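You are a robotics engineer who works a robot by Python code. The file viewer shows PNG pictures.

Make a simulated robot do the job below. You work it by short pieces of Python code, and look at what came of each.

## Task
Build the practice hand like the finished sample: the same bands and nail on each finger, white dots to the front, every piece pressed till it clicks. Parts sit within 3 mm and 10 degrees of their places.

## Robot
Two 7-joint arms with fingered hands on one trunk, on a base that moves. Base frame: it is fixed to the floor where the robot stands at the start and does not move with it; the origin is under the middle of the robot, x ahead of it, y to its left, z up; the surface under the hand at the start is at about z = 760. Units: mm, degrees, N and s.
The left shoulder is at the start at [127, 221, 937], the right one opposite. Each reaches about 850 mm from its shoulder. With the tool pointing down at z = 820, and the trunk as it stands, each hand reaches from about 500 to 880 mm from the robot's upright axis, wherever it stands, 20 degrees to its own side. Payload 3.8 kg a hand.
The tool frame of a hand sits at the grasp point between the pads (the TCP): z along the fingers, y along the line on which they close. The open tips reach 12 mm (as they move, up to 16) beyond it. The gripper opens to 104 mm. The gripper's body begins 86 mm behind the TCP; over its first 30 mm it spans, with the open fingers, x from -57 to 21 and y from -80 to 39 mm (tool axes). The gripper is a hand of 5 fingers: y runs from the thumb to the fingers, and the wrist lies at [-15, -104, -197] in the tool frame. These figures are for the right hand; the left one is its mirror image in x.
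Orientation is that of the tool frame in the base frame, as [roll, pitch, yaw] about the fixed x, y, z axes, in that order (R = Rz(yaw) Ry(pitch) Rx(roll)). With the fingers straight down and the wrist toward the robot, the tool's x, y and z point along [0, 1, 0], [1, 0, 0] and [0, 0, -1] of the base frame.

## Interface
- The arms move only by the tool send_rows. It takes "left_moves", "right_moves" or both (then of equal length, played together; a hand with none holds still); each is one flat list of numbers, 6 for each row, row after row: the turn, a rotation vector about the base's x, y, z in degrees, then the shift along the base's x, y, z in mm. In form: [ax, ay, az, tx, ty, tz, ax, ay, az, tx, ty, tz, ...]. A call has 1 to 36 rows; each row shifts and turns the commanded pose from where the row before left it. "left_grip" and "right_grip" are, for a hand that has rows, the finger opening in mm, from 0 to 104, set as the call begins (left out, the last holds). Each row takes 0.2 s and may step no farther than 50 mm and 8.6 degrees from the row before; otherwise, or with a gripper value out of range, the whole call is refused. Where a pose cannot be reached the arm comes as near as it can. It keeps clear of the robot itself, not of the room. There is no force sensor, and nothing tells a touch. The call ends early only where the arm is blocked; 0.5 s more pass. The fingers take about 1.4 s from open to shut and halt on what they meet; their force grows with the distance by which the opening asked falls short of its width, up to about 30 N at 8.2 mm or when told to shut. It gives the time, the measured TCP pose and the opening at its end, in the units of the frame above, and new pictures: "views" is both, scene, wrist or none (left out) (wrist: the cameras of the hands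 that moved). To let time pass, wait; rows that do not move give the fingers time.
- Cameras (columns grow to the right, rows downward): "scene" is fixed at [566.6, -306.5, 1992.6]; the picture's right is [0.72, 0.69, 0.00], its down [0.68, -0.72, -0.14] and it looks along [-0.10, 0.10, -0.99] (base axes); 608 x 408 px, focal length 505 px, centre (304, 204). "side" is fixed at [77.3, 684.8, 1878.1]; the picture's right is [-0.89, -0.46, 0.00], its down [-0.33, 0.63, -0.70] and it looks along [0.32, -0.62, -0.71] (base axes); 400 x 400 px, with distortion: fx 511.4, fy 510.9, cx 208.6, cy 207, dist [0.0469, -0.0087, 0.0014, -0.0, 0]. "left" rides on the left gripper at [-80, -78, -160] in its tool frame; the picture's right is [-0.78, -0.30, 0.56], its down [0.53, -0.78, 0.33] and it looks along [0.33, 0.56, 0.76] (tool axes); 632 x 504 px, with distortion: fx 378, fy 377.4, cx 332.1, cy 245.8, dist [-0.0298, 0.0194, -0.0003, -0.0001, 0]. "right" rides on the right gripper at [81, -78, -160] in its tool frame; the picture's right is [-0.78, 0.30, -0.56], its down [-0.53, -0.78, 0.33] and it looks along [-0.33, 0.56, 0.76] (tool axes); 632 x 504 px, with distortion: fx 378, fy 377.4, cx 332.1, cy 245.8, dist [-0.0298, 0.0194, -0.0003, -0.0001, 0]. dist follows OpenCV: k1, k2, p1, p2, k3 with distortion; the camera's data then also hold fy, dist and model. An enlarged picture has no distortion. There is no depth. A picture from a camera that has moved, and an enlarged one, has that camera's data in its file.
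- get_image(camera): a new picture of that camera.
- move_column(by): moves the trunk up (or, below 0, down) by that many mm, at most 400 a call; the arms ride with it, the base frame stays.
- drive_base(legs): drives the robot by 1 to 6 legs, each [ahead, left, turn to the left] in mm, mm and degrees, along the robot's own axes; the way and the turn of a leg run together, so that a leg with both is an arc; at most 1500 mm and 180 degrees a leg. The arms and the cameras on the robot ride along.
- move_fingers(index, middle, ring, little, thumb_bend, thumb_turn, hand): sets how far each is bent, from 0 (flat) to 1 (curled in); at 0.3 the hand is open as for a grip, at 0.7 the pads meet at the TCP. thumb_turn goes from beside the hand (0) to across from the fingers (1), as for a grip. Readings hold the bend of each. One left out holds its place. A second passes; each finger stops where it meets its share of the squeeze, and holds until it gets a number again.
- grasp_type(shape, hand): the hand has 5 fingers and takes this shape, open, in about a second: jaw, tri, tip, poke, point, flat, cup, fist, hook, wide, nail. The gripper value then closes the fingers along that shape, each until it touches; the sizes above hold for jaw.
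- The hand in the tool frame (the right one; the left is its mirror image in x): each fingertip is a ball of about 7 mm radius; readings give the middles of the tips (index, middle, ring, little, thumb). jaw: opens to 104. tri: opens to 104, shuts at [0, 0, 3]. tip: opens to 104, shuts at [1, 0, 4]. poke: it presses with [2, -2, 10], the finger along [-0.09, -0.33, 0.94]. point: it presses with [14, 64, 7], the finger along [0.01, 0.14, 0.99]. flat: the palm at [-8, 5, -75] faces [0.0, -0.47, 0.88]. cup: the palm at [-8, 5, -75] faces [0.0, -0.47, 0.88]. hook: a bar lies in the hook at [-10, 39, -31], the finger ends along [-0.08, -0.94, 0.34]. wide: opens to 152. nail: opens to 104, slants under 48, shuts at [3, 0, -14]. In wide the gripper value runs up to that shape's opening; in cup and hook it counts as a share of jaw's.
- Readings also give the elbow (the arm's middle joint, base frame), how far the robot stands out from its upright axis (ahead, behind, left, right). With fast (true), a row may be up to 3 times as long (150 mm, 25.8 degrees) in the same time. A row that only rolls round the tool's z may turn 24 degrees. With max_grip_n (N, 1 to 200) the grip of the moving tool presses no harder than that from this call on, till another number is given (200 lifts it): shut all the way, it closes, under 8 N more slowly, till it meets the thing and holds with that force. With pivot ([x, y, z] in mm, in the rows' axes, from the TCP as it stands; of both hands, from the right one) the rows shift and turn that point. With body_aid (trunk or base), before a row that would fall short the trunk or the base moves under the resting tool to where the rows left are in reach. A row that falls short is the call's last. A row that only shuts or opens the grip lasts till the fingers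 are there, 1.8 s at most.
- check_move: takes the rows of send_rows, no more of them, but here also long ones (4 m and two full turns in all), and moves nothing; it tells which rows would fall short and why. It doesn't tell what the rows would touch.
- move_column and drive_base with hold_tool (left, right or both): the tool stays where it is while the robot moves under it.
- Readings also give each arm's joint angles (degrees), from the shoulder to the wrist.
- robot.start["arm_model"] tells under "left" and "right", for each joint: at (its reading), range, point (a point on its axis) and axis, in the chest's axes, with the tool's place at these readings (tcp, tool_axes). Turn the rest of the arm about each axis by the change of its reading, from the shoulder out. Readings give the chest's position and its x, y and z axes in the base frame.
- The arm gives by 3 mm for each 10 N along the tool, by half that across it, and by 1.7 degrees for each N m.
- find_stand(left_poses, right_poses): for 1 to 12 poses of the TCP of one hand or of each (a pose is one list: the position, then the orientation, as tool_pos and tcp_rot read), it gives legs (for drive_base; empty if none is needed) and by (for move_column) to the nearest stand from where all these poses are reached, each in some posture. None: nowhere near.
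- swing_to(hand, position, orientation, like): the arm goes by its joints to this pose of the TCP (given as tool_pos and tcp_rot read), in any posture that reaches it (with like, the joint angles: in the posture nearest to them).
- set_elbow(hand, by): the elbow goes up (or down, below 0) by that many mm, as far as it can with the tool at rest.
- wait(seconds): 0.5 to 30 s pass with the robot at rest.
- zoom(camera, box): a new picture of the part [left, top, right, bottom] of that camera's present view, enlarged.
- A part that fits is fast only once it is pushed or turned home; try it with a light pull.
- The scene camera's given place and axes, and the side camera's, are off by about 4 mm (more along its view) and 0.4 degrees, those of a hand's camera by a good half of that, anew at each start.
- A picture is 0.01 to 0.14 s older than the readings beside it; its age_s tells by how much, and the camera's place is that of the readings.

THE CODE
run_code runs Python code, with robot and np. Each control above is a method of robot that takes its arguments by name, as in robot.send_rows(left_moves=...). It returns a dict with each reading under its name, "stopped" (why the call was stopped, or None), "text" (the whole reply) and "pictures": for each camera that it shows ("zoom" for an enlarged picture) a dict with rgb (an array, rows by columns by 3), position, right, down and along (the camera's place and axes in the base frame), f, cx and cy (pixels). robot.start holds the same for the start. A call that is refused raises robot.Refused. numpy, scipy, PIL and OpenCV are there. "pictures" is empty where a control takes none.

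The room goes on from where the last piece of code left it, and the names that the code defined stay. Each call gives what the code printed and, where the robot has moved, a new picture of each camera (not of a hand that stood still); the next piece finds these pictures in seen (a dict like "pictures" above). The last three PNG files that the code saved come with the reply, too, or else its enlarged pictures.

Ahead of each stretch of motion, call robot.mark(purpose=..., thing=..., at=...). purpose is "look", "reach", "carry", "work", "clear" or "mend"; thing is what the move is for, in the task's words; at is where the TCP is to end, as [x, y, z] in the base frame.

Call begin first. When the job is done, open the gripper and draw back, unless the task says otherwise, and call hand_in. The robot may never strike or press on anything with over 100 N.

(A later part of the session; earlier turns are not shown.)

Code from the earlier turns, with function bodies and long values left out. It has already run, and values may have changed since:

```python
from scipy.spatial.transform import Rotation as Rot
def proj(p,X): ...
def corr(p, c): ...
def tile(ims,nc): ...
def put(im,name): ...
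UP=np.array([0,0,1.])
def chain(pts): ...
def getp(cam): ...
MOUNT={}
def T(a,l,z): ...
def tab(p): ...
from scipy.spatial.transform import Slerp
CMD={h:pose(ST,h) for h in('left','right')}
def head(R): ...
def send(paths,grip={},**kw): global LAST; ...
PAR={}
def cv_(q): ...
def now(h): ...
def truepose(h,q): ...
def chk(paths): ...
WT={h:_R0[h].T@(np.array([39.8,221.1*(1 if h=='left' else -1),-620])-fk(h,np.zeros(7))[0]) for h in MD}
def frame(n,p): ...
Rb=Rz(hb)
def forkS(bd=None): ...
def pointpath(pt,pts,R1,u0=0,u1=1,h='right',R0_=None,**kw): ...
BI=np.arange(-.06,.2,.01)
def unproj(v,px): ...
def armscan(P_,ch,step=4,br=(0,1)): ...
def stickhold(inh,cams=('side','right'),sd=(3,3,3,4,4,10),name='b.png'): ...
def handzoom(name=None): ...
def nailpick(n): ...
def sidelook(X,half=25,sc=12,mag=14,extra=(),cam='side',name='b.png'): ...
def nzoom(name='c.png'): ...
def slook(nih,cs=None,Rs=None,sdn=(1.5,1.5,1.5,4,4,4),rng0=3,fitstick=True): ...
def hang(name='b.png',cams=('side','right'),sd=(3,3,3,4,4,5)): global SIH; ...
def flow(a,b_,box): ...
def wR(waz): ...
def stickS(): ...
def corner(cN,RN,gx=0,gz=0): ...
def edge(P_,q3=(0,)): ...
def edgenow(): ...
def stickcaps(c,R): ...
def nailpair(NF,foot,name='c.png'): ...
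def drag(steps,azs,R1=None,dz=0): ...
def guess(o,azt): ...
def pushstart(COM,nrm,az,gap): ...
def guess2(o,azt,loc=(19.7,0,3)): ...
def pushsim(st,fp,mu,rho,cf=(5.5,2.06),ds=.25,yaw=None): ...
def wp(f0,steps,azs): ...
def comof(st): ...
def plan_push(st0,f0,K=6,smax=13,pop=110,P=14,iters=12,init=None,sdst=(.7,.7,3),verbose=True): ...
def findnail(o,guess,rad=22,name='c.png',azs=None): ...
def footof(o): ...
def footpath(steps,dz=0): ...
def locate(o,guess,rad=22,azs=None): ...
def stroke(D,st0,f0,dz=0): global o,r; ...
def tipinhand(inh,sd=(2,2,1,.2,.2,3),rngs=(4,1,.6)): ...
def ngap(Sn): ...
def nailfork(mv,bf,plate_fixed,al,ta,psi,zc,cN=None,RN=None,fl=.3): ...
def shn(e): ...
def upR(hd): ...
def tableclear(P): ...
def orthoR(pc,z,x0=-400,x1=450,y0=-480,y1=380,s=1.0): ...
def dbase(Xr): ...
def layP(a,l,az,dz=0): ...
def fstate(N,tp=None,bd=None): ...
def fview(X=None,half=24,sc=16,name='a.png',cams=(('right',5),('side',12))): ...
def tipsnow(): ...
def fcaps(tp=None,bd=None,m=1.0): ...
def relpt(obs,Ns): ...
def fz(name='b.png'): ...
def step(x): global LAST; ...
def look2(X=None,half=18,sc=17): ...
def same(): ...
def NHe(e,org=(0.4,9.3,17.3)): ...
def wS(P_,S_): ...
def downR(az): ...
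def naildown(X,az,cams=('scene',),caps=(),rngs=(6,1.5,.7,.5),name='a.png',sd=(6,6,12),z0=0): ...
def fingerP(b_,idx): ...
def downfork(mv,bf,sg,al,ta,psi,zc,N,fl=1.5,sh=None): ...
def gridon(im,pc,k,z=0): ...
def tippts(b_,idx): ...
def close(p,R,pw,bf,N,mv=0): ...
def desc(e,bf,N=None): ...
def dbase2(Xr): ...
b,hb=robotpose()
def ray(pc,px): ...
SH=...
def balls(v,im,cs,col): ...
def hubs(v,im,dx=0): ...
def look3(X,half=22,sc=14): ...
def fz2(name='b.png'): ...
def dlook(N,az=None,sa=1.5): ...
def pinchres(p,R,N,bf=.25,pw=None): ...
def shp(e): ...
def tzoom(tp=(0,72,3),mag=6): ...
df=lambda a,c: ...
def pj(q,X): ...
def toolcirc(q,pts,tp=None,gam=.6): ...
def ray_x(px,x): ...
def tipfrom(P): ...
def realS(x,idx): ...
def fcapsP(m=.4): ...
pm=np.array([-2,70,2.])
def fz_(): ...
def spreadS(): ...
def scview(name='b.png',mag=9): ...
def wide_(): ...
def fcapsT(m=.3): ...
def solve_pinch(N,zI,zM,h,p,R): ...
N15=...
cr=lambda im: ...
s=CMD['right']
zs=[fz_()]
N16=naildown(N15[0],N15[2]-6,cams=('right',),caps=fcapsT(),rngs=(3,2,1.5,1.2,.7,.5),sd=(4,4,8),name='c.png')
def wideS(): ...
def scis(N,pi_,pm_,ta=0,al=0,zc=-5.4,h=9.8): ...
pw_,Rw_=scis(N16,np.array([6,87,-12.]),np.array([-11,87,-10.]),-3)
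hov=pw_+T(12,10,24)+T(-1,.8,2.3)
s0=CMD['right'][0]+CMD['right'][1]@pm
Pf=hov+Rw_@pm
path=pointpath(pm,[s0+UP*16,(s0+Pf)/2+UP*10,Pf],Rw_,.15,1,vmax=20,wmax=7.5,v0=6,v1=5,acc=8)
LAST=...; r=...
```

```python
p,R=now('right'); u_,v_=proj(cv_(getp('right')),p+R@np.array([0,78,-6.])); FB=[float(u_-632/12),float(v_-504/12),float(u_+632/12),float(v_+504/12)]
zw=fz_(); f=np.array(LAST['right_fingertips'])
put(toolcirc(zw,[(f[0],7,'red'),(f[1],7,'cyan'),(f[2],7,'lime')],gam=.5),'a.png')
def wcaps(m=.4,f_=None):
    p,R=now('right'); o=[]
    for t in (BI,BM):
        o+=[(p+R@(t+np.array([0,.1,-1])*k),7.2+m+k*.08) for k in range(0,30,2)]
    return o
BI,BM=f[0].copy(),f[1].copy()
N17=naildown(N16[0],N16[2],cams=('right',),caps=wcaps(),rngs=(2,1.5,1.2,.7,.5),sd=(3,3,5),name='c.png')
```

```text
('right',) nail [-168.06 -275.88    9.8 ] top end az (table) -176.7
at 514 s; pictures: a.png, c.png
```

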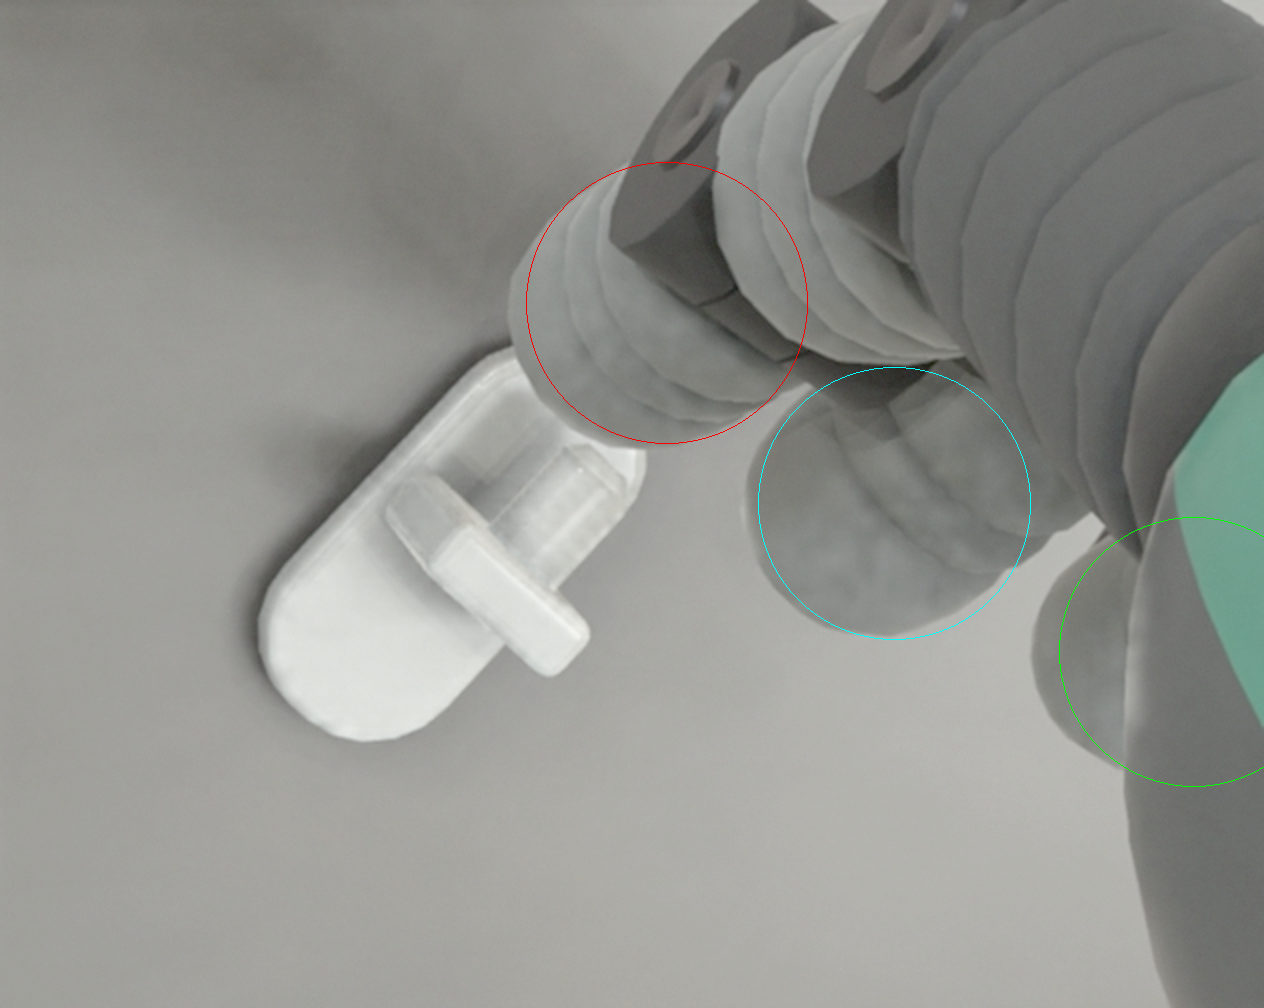

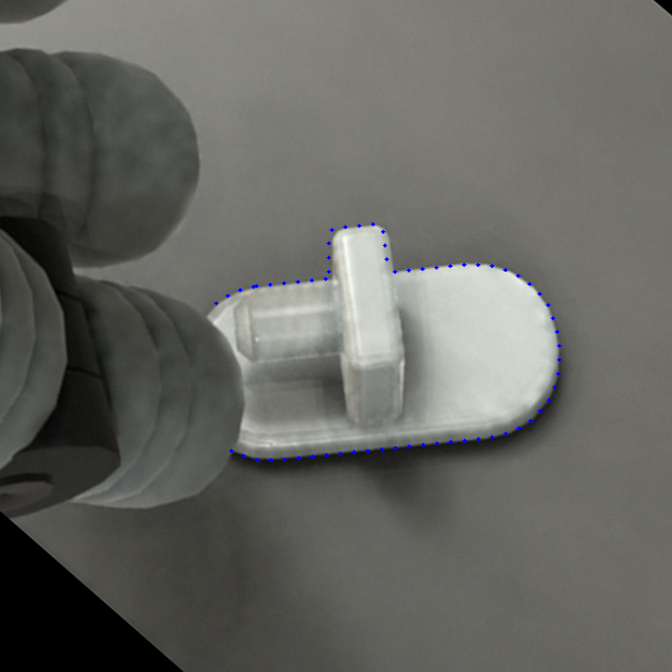

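```python
pc=corr(zw,PAR['right']); pt,Rt=truepose('right',zw)
def fitcirc(pts):
    P=np.array(pts,float); A=np.c_[2*P,np.ones(len(P))]; s=np.linalg.lstsq(A,(P**2).sum(1),rcond=None)[0]; return s[:2],np.sqrt(s[2]+s[:2]@s[:2])
cI,rI=fitcirc([(511,280),(508,315),(520,365),(552,410),(595,438),(645,448),(700,442),(527,245)]); cM,rM=fitcirc([(752,452),(744,500),(753,560),(785,605),(830,630),(885,636),(935,620),(775,410)])
print(cI,rI,cM,rM)
def ray_near(px,X):
    o,d=unproj(pc,np.array(px)/2-.5); o=Rt.T@(o-pt); d=Rt.T@d; return o+d*((np.array(X)-o)@d),d
BI,dv=ray_near(cI,[6.1,82.1,-14.3]); BM,_=ray_near(cM,[-11,83.3,-12.4]); print(BI,BM,dv,np.linalg.norm(BI-BM),'r',rI/2*np.linalg.norm(BI-MOUNT['right'][0])/pc['f'],rM/2*np.linalg.norm(BM-MOUNT['right'][0])/pc['f'])
print('DIP cap',ray_x((697,115),13.8),'PIP cap',ray_x((917,40),16.3))
for ta in(-3,0):
    p_,R_=scis(N17,BI,BM,ta); S_=wideS(); Xr=np.c_[(S_[:,:3]@R_.T+p_-b)@Rb,S_[:,3]]; dd=dbase2(Xr); W=p_+R_@WT['right']
    print(ta,tab(p_),'head %.0f'%head(R_),'W',tab(W).round(),'D %.1f'%np.linalg.norm(W-SH),'base %.1f'%dd.min(),S_[dd.argmin()].round(),'ring h',(p_+R_@f[2])[2].round(1),'turn',np.degrees(Rot.from_matrix(R_@R.T).as_rotvec()).round(1))
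```

```text
[649.28 309.5 ] 140.19522600869402 [873.69 503.25] 133.1462229543855
[  6.63  81.8  -13.71] [-10.2   83.11 -11.71] [-0.31  0.7   0.64] 16.995491203766523 r 7.081604907137705 6.965606915045613
DIP cap [ 13.8   80.57 -26.18] PIP cap [ 16.3   66.22 -48.62]
-3 [-227.34 -272.65   62.46] head -3 W [-150. -252.  271.] D 621.4 base 30.7 [ -44.  -40. -118.   17.] ring h 15.3 turn [-3.6  0.5 -2.9]
0 [-230.   -272.81   59.02] head -3 W [-164. -253.  272.] D 618.6 base 25.5 [ -44.  -40. -118.   17.] ring h 15.6 turn [-4.4 -2.4 -3. ]
at 514 s; pictures: none, as the robot has not moved
```

```python
def wstate(N,tp=None):
    p,R=tp or now('right'); o=[N[1].T@(p+R@t-N[0]) for t in(BI,BM)]
    print('index',o[0].round(1),'middle',o[1].round(1),'heights',[round(9.8-x[0],1) for x in o],'TCP',tab(p)); return o
p_,R_=scis(N17,BI,BM,4,1,zc=-6.8,h=17); off=T(1,-.5,-2.6); Rc=R_@R.T@CMD['right'][1]
S_=wideS(); print('base',dbase2(np.c_[(S_[:,:3]@R_.T+p_-b)@Rb,S_[:,3]]).min(),'D at press',np.linalg.norm(p_-off-UP*11+R_@WT['right']-SH))
pc_=(BI+BM)/2; Pf=p_-off+Rc@pc_; s0=CMD['right'][0]+CMD['right'][1]@pc_; print(tab(s0),tab(Pf))
path=pointpath(pc_,[np.r_[Pf[:2],s0[2]]-N17[1][:,2]*2,Pf+UP*4-N17[1][:,2]*1,Pf],Rc,0,.7,vmax=10,wmax=4,v0=5,v1=3,acc=5)
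for q_,Rq in path:
    Rr=Rq@CMD['right'][1].T@R; print(tab(q_),[round(ngap(np.c_[((np.array([t])@Rr.T+q_+off-N17[0])@N17[1]),[[7,0]]])[0],1) for t in(BI,BM)])
if chk({'right':path}):
    robot.mark(purpose='mend',thing='white nail',at=[float(x) for x in p_])
    r=send({'right':path}); print(r['right_bend'],r['right_fingertips'][:2])
    N18=naildown(N17[0],N17[2],cams=('right',),caps=wcaps(),rngs=(2,1.5,1.2,.7,.5),sd=(3,3,3),name='c.png'); wstate(N18)
    zx=fz_(); put(tile([zx['rgb'],df(zw,zx)],2),'a.png')
```

```text
base 17.258441286501963 D at press 616.4884488952595
[-154.65 -266.83   40.59] [-162.31 -275.04   19.55]
[-222.98 -272.97   90.5 ] [np.float64(19.7), np.float64(17.5)]
[-227.45 -273.51   82.91] [np.float64(14.3), np.float64(13.5)]
[-230.71 -273.02   74.76] [np.float64(9.0), np.float64(8.6)]
[-232.15 -273.16   68.12] [np.float64(3.9), np.float64(3.7)]
[-232.83 -273.27   64.13] [np.float64(1.1), np.float64(1.0)]
right t 515.4 tab [-231.03 -274.38   61.2 ] head -1.8 err [ 1.8  -1.1  -2.93] rot [ 0.05 -0.13 -0.12] open 151.4 q [ 12.  10.  13.  37.  45. -30.  87.] chest z 889.4
[0.14, 0.16, 0.13, 0.0, 0.0, 1.0] [[6.2, 82.1, -14.5], [-11.0, 83.3, -12.4]]
('right',) nail [-168.48 -277.24    9.8 ] top end az (table) -177.2
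index [-8.7 -9.  -6.5] middle [-8.4  8.  -6.7] heights [np.float64(18.5), np.float64(18.2)] TCP [-232.61 -274.73   62.58]
at 515 s; pictures: scene, right, side, c.png, a.png
```

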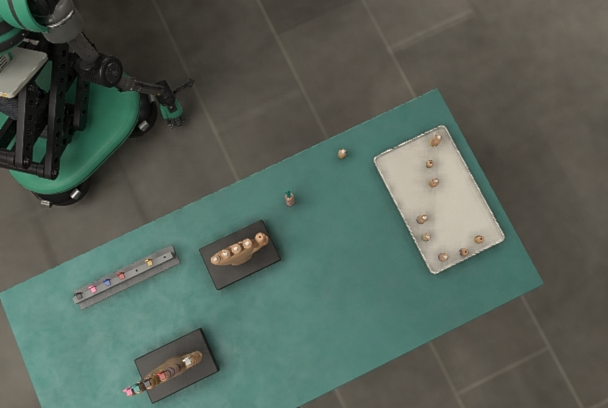

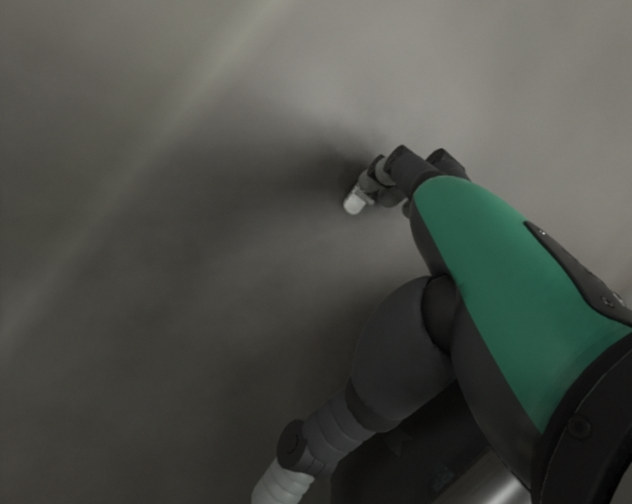

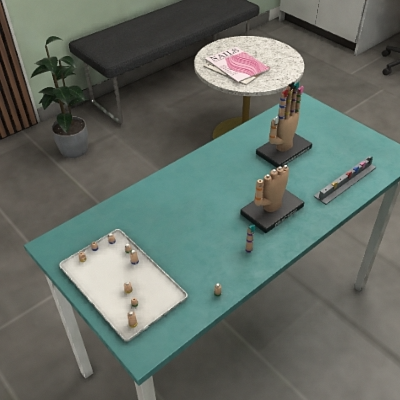

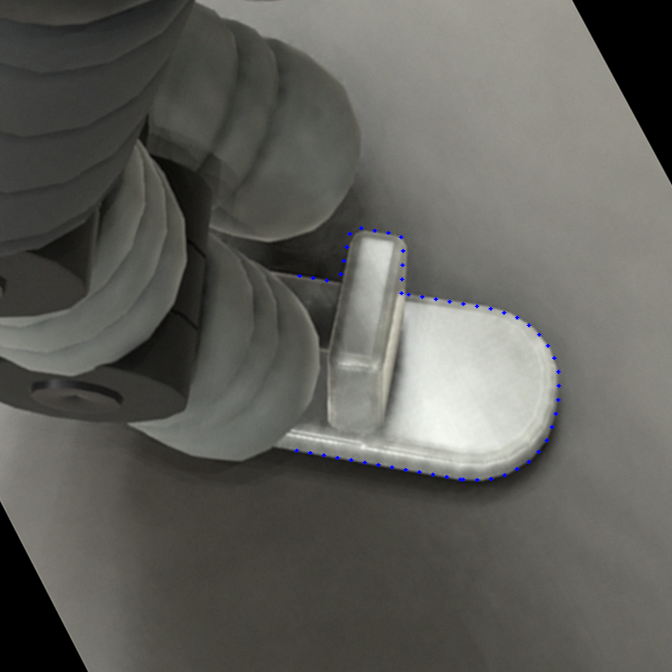

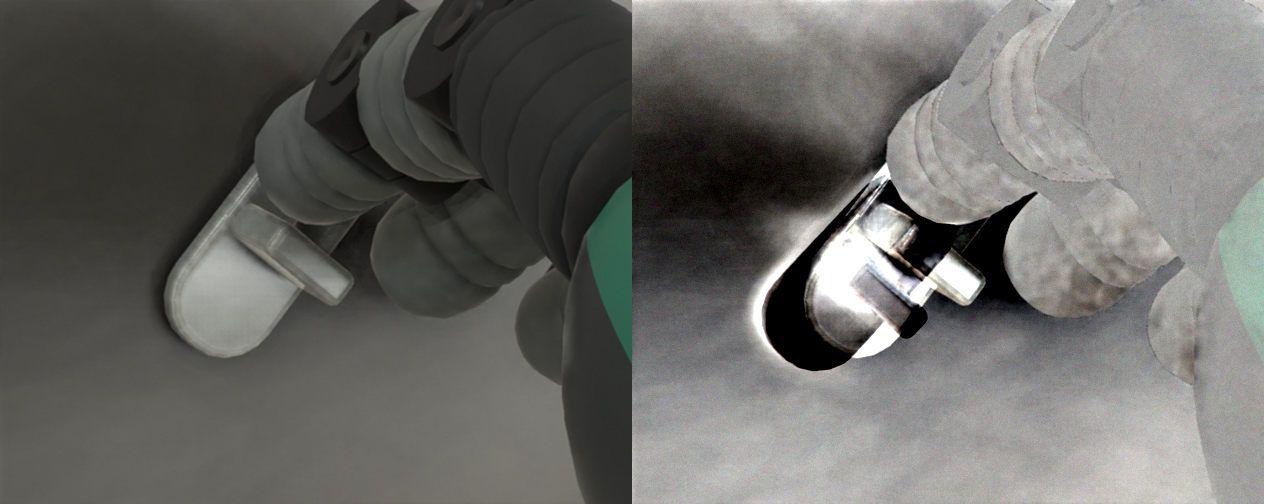

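```python
zN=N18[1][:,2]; s=CMD['right']
r=send({'right':[(s[0]+zN*.8-UP*2,s[1]),(s[0]+zN*1.1-UP*4.5,s[1])]}); print(r['right_bend'],r['right_fingertips'][:2])
N19=naildown(N18[0],N18[2],cams=('right',),caps=wcaps(),rngs=(2,1.5,1.2,.7,.5),sd=(3,3,3),name='c.png'); wstate(N19)
zy=fz_(); put(tile([zy['rgb'],df(zx,zy)],2),'a.png')
```

```text
right t 516.1 tab [-232.1  -273.82   56.6 ] head -1.8 err [ 1.83 -0.49 -3.03] rot [ 0.05 -0.13 -0.12] open 151.4 q [ 14.  10.  13.  33.  46. -29.  85.] chest z 889.4
[0.14, 0.16, 0.13, 0.0, 0.0, 1.0] [[6.2, 82.1, -14.5], [-11.0, 83.3, -12.4]]
('right',) nail [-167.9  -277.33    9.8 ] top end az (table) -178.7
index [-4.2 -9.3 -6. ] middle [-3.9  7.7 -6.6] heights [np.float64(14.0), np.float64(13.7)] TCP [-232.28 -274.59   58.18]
at 516 s; pictures: scene, right, side, c.png, a.png
```

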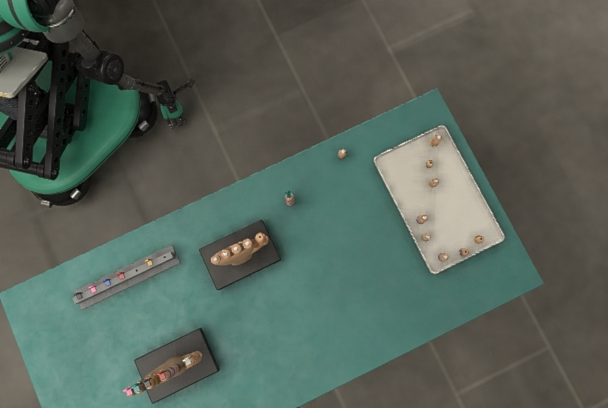

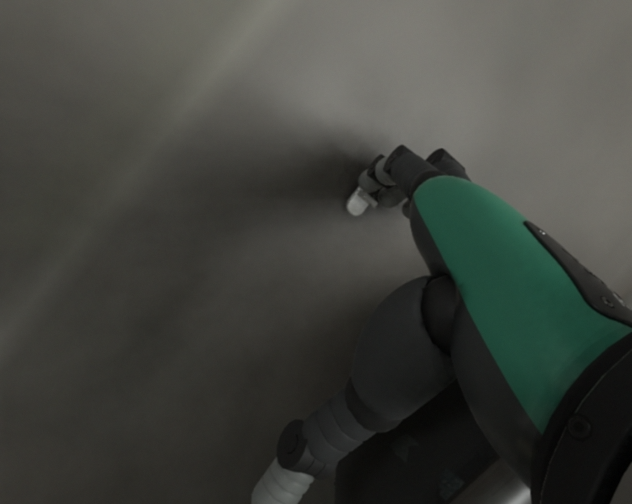

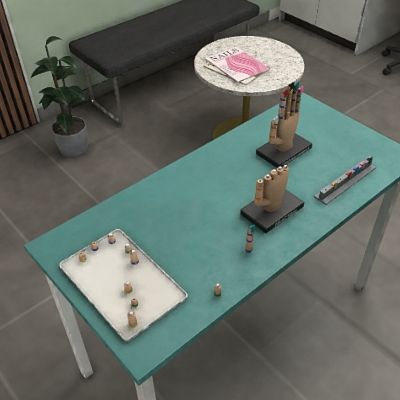

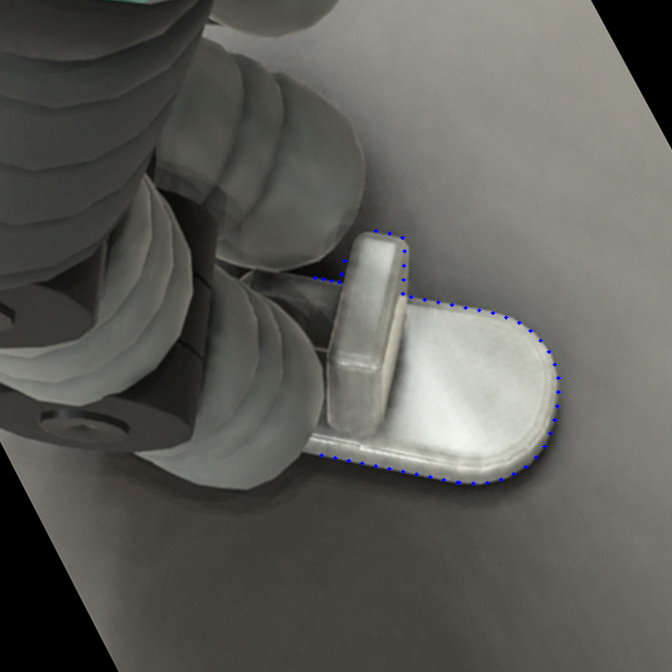

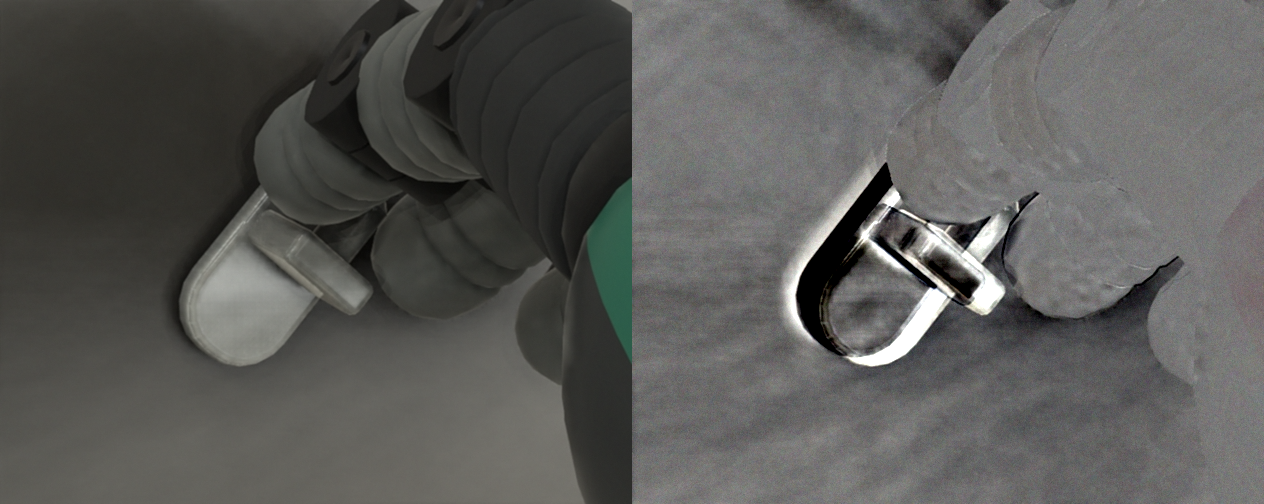

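```python
robot.mark(purpose='mend',thing='white nail',at=[float(x) for x in CMD['right'][0]-UP*7])
s=CMD['right']
r=send({'right':[(s[0]+zN*.5-UP*1.5,s[1]),(s[0]+zN*.7-UP*3.5,s[1])]}); print(r['right_bend'],r['right_fingertips'][:2])
zz1=fz_()
N20=naildown(N19[0],N19[2],cams=('right',),caps=wcaps(),rngs=(2,1.5,1.2,.7,.5),sd=(3,3,3),name='c.png'); wstate(N20)
put(tile([zz1['rgb'],df(zy,zz1)],2),'a.png')
```

```text
right t 517.0 tab [-233.41 -273.46   53.8 ] head -1.6 err [ 1.22 -0.09 -2.33] rot [ 0.2  -0.72 -0.05] open 151.5 q [ 16.  10.  13.  30.  47. -28.  83.] chest z 889.5
[0.14, 0.17, 0.13, 0.0, 0.0, 1.0] [[6.2, 82.1, -14.5], [-11.7, 81.1, -13.3]]
('right',) nail [-168.86 -277.57    9.8 ] top end az (table) -178.3
index [-1.4 -9.8 -7.4] middle [-1.2  7.2 -7.9] heights [np.float64(11.2), np.float64(11.0)] TCP [-232.41 -274.24   54.64]
at 517 s; pictures: scene, right, side, c.png, a.png
```

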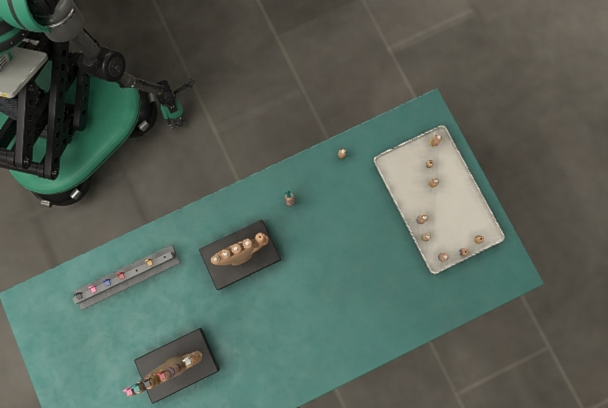

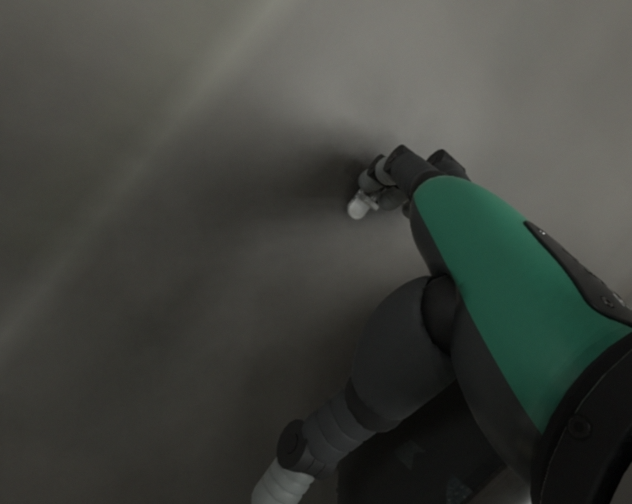

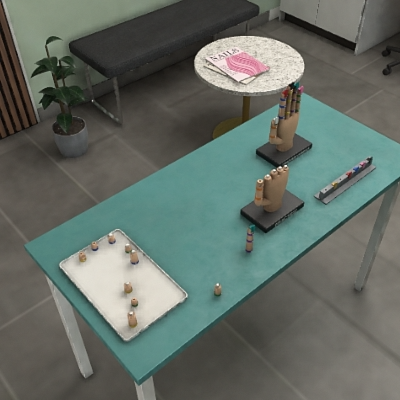

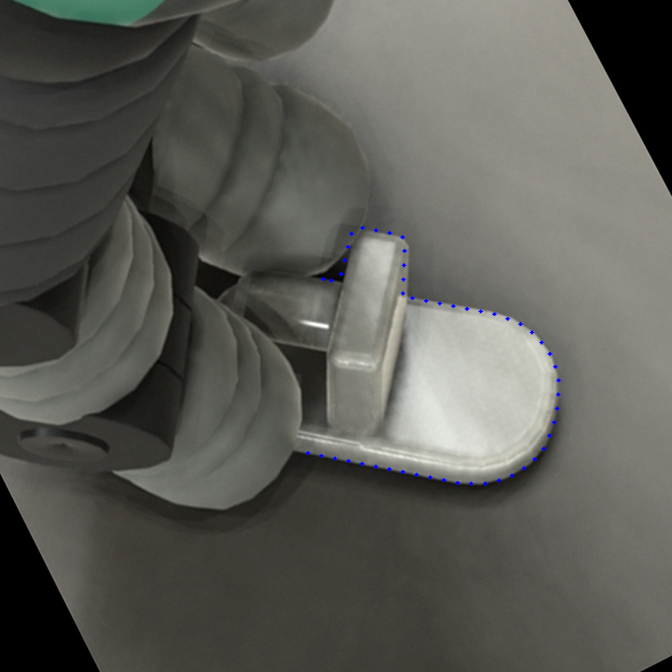

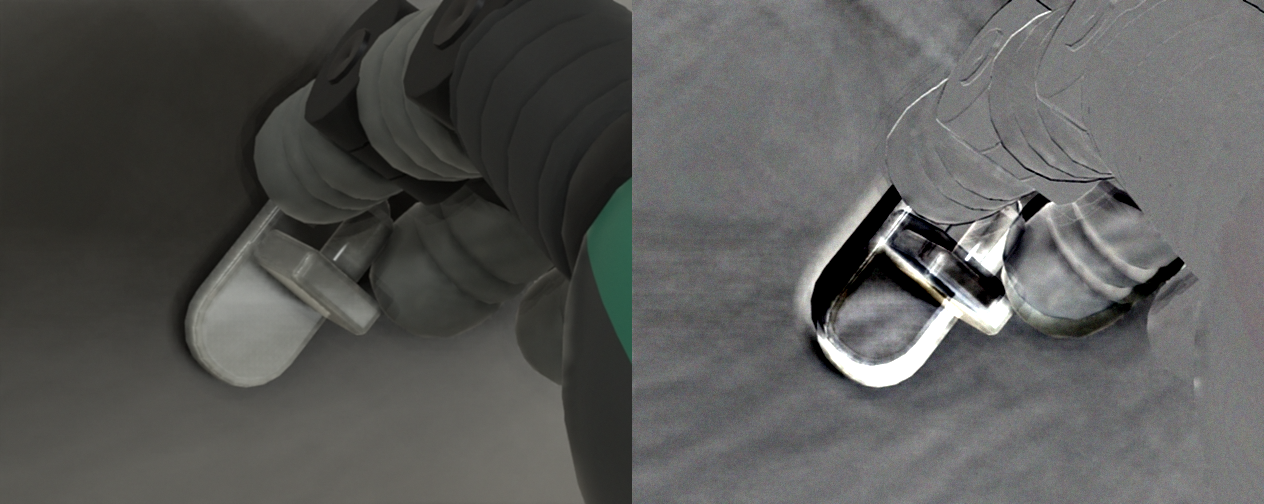

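```python
yN=N20[1][:,1]; s=CMD['right']
r=send({'right':[(s[0]+UP*3,s[1]),(s[0]+UP*3.5+yN*1.4+zN*.3,s[1]),(s[0]+UP*2+yN*1.4+zN*.6,s[1]),(s[0]+yN*1.4+zN*.8,s[1])]}); print(r['right_bend'],r['right_fingertips'][:2])
zz2=fz_()
N21=naildown(N20[0],N20[2],cams=('right',),caps=wcaps(),rngs=(2,1.5,1.2,.7,.5),sd=(3,3,3),name='c.png'); wstate(N21)
put(tile([zz2['rgb'],df(zy,zz2)],2),'a.png')
```

```text
right t 518.3 tab [-232.26 -275.37   52.4 ] head -1.8 err [ 3.13 -0.57 -3.73] rot [ 0.11 -0.92 -0.22] open 151.6 q [ 15.  10.  12.  30.  45. -28.  85.] chest z 889.5
[0.14, 0.16, 0.13, 0.0, 0.0, 1.0] [[6.2, 82.1, -14.5], [-12.1, 82.2, -13.5]]
('right',) nail [-169.34 -279.7     9.8 ] top end az (table) -168.7
index [-0.5 -8.7 -9.4] middle [-0.3  8.2 -7. ] heights [np.float64(10.3), np.float64(10.1)] TCP [-232.77 -275.97   53.31]
at 518 s; pictures: scene, side, c.png, a.png
```

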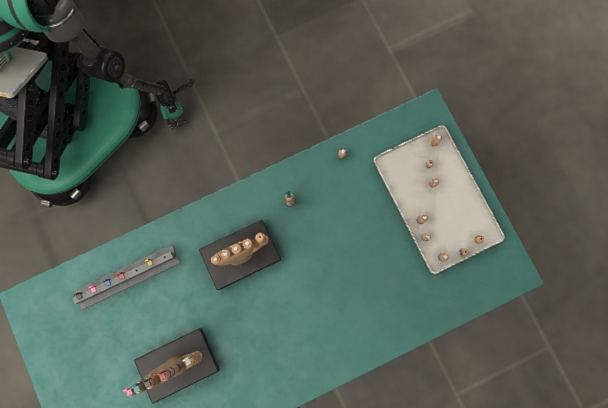

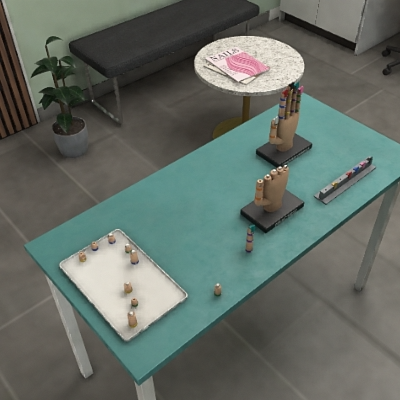

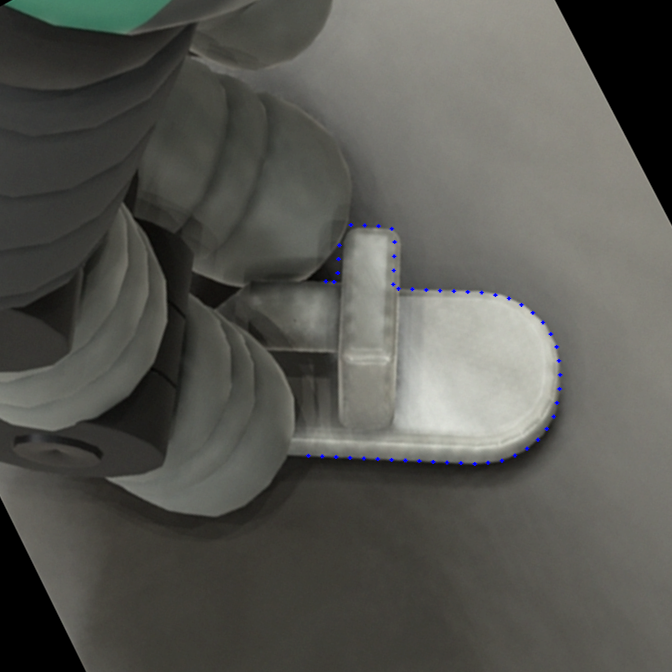

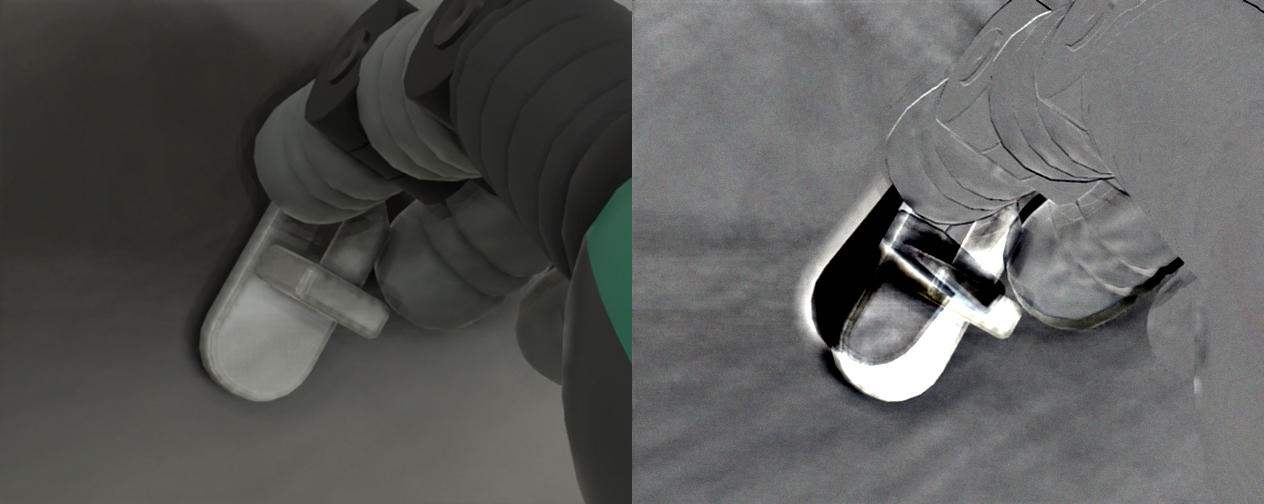

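```python
p,R=now('right')
p_,R_=scis(N21,BI,BM,4,-1.5,zc=-6.6,h=15.3); off=T(1.3,-.8,-2.0)
Rn=Rot.from_rotvec(np.radians(T(.05,-.13,-.12))).as_matrix(); Rc=Rn.T@R_
Pf=p_-off+Rc@pc_; s0=CMD['right'][0]+CMD['right'][1]@pc_; print(tab(s0),tab(Pf))
zN=N21[1][:,2]
mk=lambda X,t:(lambda Rr:(X-Rr@pc_,Rr))(Slerp([0,1],Rot.from_matrix([CMD['right'][1],Rc]))(t).as_matrix())
path=[mk(s0+UP*4,0),mk(s0+UP*8.5-zN*1,.25),mk(Pf+UP*2-zN*1.2,.7),mk(Pf+UP*.5-zN*.8,1),mk(Pf,1)]
print('base',dbase2(np.c_[(S_[:,:3]@R_.T+p_-b)@Rb,S_[:,3]]).min(),'D at press',np.linalg.norm(p_-off-UP*8+R_@WT['right']-SH))
if chk({'right':path}):
    r=send({'right':path}); print(r['right_bend'],r['right_fingertips'][:2])
    zz3=fz_()
    N22=naildown(N21[0],N21[2],cams=('right',),caps=wcaps(),rngs=(2,1.5,1.2,.7,.5),sd=(3,3,5),name='c.png'); wstate(N22)
    put(tile([zz3['rgb'],df(zy,zz3)],2),'a.png')
```

```text
[-164.86 -276.57   11.55] [-164.28 -277.5    17.13]
base 18.80083500449269 D at press 617.1037539106478
right t 519.8 tab [-233.69 -284.04   58.5 ] head 4.2 err [ 0.99 -0.39 -3.03] rot [ 0.24 -0.11 -0.19] open 151.5 q [ 14.  11.  10.  34.  44. -32.  82.] chest z 889.4
[0.14, 0.16, 0.13, 0.0, 0.0, 1.0] [[6.1, 82.3, -14.9], [-11.0, 83.2, -13.3]]
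('right',) nail [-169.41 -279.93    9.8 ] top end az (table) -148.9
index [-5.5 -6.5 -8. ] middle [-5.9  9.5 -2.2] heights [np.float64(15.3), np.float64(15.7)] TCP [-234.8  -284.75   59.65]
at 520 s; pictures: scene, right, side, c.png, a.png
```

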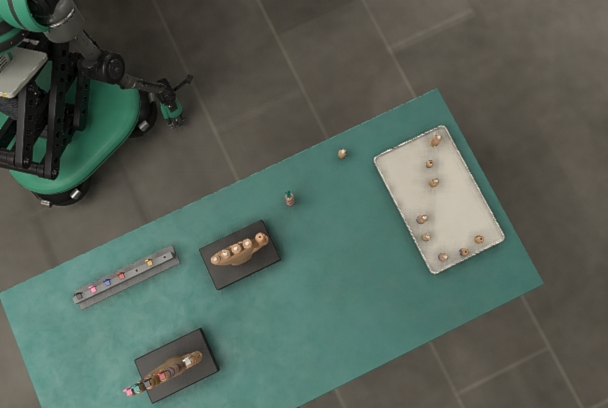

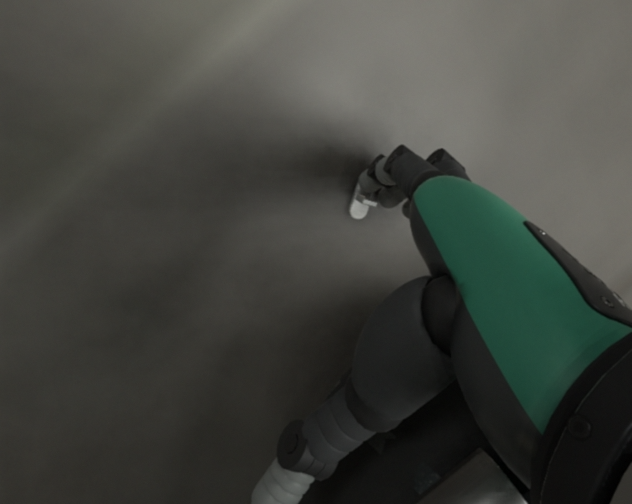

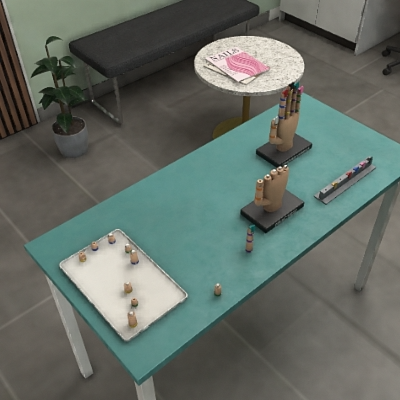

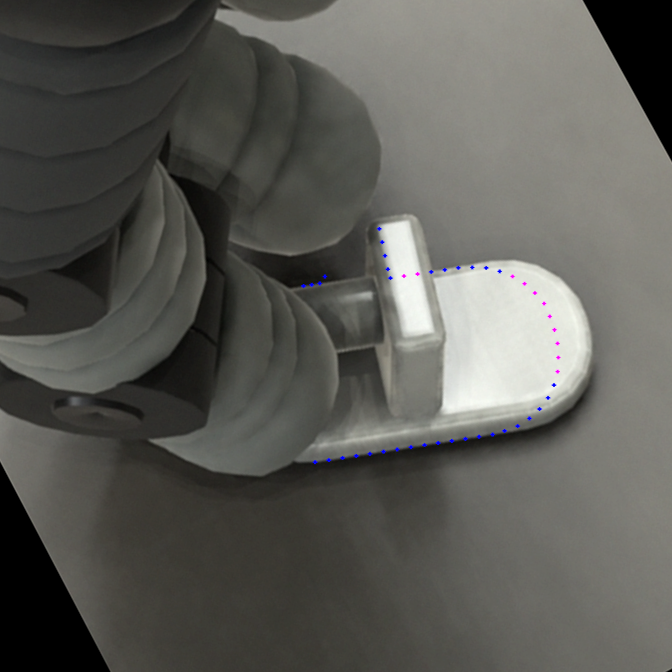

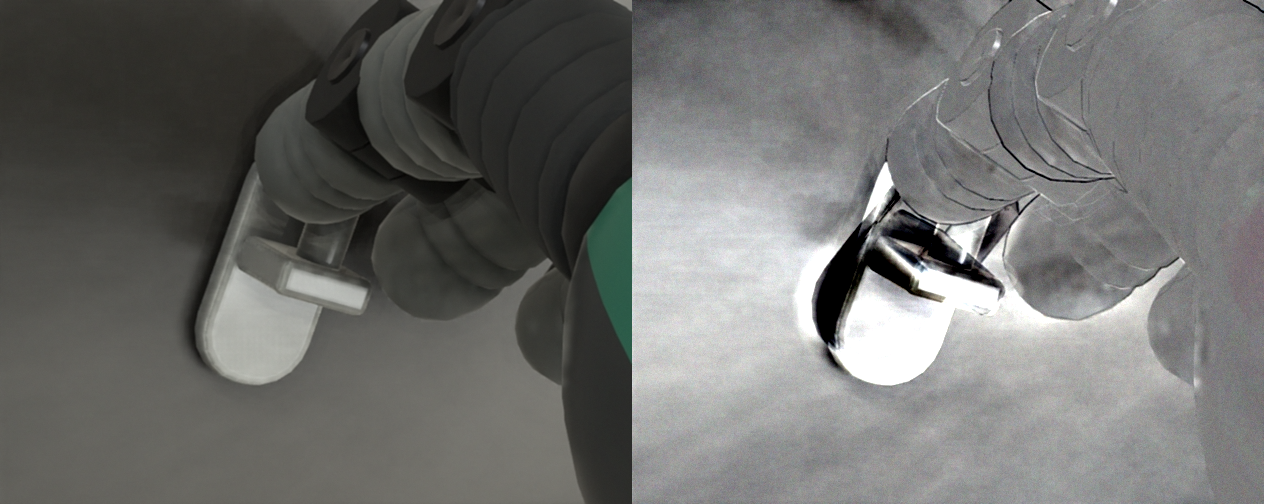

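```python
N22=naildown(N22[0]+N22[1][:,2]*2.5,N22[2],cams=('right',),caps=wcaps(),rngs=(1.5,1.2,.7,.5),sd=(3,3,5),name='c.png'); wstate(N22)
for ta in (4,0,-2):
    p_,R_=scis(N22,BI,BM,ta,-1.5,zc=-6.6,h=15.3)
    print(ta,head(R_),'base',dbase2(np.c_[(S_[:,:3]@R_.T+p_-b)@Rb,S_[:,3]]).min(),'D at press',np.linalg.norm(p_-off-UP*8+R_@WT['right']-SH))
```

```text
('right',) nail [-171.59 -281.25    9.8 ] top end az (table) -148.6
index [ -5.5  -6.4 -10.6] middle [-5.9  9.5 -4.7] heights [np.float64(15.3), np.float64(15.7)] TCP [-234.8  -284.75   59.65]
4 24.174474598525364 base 4.364958224676354 D at press 614.1991271927807
0 23.69043431892382 base 1.3045864523762827 D at press 617.1990893306779
-2 23.4083845245965 base -0.2589568622887892 D at press 619.358884148875
at 520 s; pictures: c.png
```

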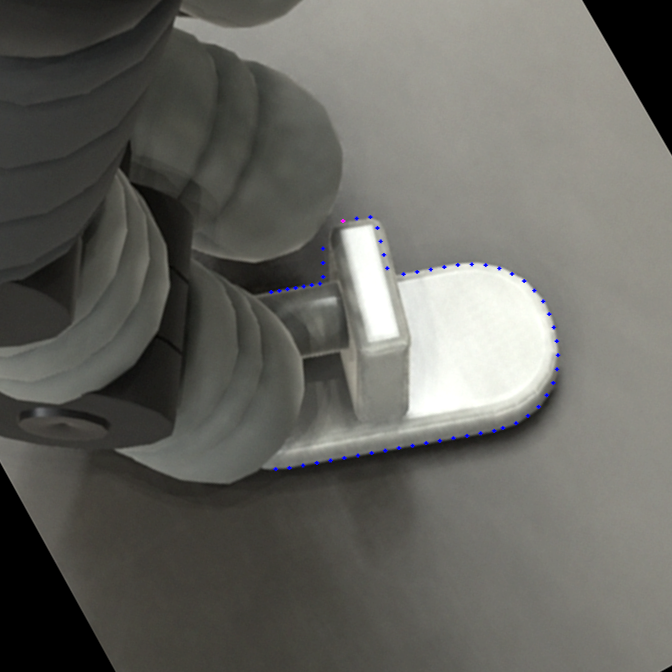

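```python
p,R=now('right'); lat=R@(BM-BI); lat[2]=0; lat/=np.linalg.norm(lat); fw=np.cross(lat,UP); fw*=np.sign(fw@N22[1][:,2]); print(tab(fw),tab(lat))
s=CMD['right']; path=[(s[0]+fw*d+lat*l_-UP*u,s[1]) for d,l_,u in((1,.6,.6),(3,1,.8),(5,1,.8),(7,1,.8))]
print('base',dbase2(np.c_[(S_[:,:3]@R.T+p+fw*10+lat-UP*5-b)@Rb,S_[:,3]]).min())
robot.mark(purpose='mend',thing='white nail',at=[float(x) for x in path[-1][0]])
r=send({'right':path}); print(r['right_bend'],r['right_fingertips'][:2])
zz4=fz_()
N23=(N22[0]+fw*5,None,N22[2]-14)
for rg in((3,2,1.2,.7),(1.5,1.2,.7,.5)): N23=naildown(N23[0],N23[2],cams=('right',),caps=wcaps(),rngs=rg,sd=(4,4,10),name='c.png')
wstate(N23); put(tile([zz4['rgb'],df(zz3,zz4)],2),'a.png')
```

```text
[-0.98 -0.19  0.  ] [ 0.19 -0.98  0.  ]
base 9.65916545892501
right t 521.2 tab [-240.88 -286.22   57.8 ] head 4.0 err [ 0.47 -0.24 -2.93] rot [ 0.19 -0.32 -0.26] open 151.5 q [ 14.  10.  10.  34.  43. -32.  84.] chest z 889.4
[0.14, 0.16, 0.13, 0.0, 0.0, 1.0] [[6.1, 82.3, -14.9], [-11.0, 83.2, -13.3]]
('right',) nail [-177.07 -283.84    9.8 ] top end az (table) -158.5
('right',) nail [-177.1  -283.84    9.8 ] top end az (table) -158.6
index [-5.3 -9.1 -9.3] middle [-5.7  7.6 -6.3] heights [np.float64(15.1), np.float64(15.5)] TCP [-240.66 -286.44   59.41]
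at 521 s; pictures: scene, right, side, c.png, a.png
```

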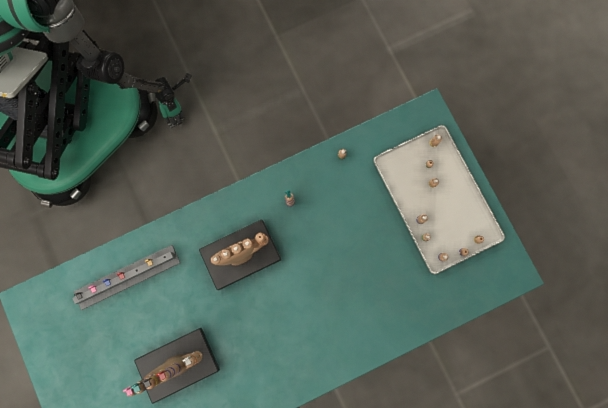

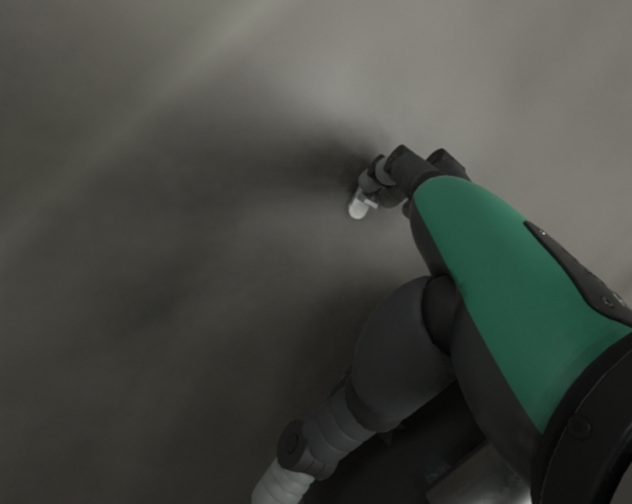

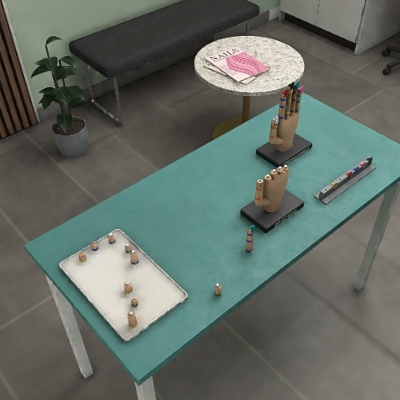

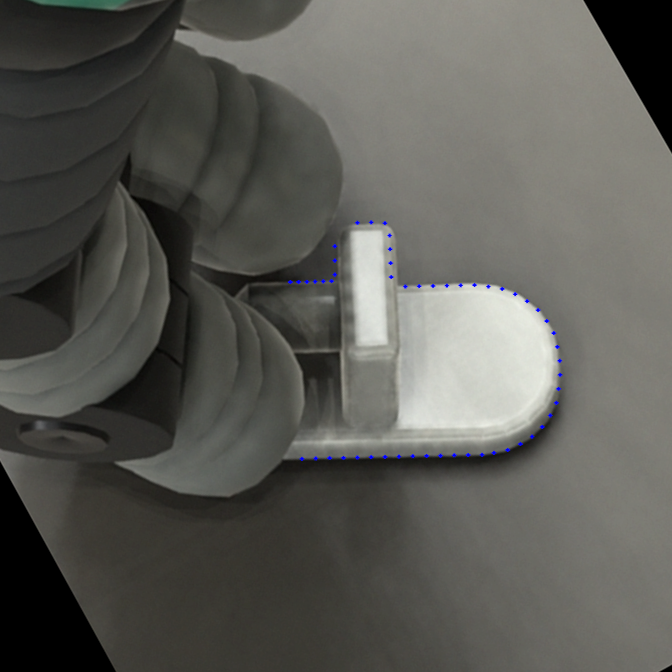

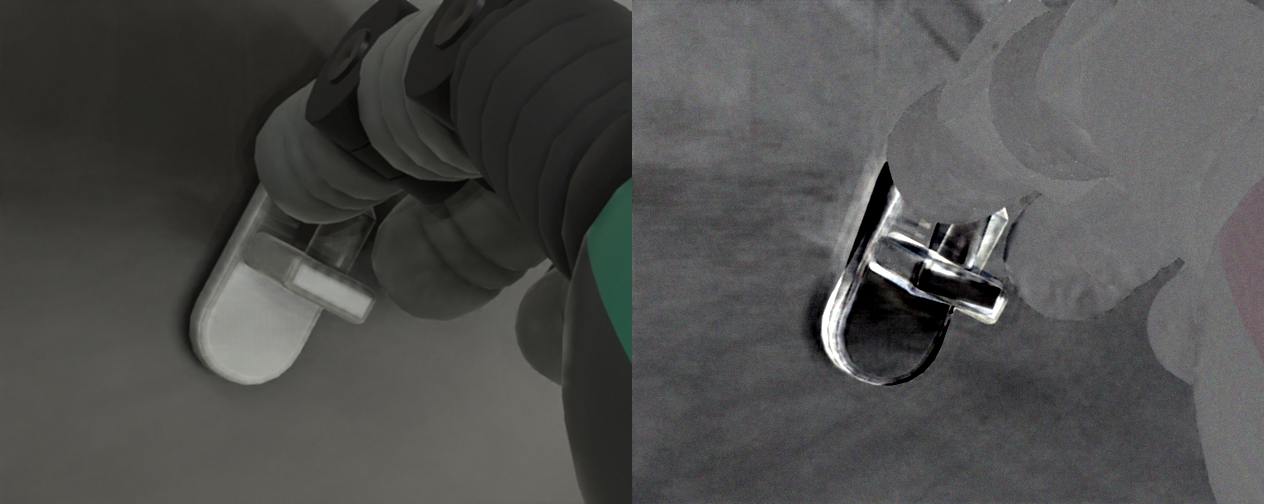

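```python
robot.mark(purpose='mend',thing='white nail',at=[float(x) for x in CMD['right'][0]+UP*14-fw*12])
s=CMD['right']; r=send({'right':[(s[0]+UP*5-fw*2,s[1]),(s[0]+UP*11-fw*7,s[1]),(s[0]+UP*14-fw*12,s[1])]},max_grip_n=6)
za=fz_()
r=robot.move_fingers(index=0.0,thumb_bend=.75,hand='right'); LAST=r; print(r['clock'],r['right_shape'],r['right_bend'],r['right_fingertips'])
r=robot.wait(seconds=1); LAST=r; print(r['clock'],r['right_bend'],r['right_fingertips'])
zb=fz_(); put(tile([za['rgb'],zb['rgb'],df(za,zb)],3),'a.png'); put(wide_(),'b.png')
```

```text
right t 522.5 tab [-228.17 -284.2    70.7 ] head 4.3 err [ 1.4  -0.54 -4.03] rot [ 0.17 -0.23  0.03] open 151.5 q [  8.  11.  10.  43.  41. -35.  86.] chest z 889.4
523.8 fingers [0.06, 0.16, 0.13, 0.0, 0.32, 1.0] [[10.5, 91.6, -20.3], [-11.0, 83.2, -13.3], [-28.1, 83.6, -17.0], [-46.1, 78.2, -37.7], [-9.3, -54.8, 1.9]]
524.8 [0.03, 0.16, 0.13, 0.0, 0.33, 1.0] [[10.7, 93.9, -22.9], [-11.0, 83.2, -13.3], [-28.1, 83.6, -17.0], [-46.1, 78.2, -37.7], [-12.2, -22.3, 4.4]]
at 525 s; pictures: scene, right, side, a.png, b.png
```

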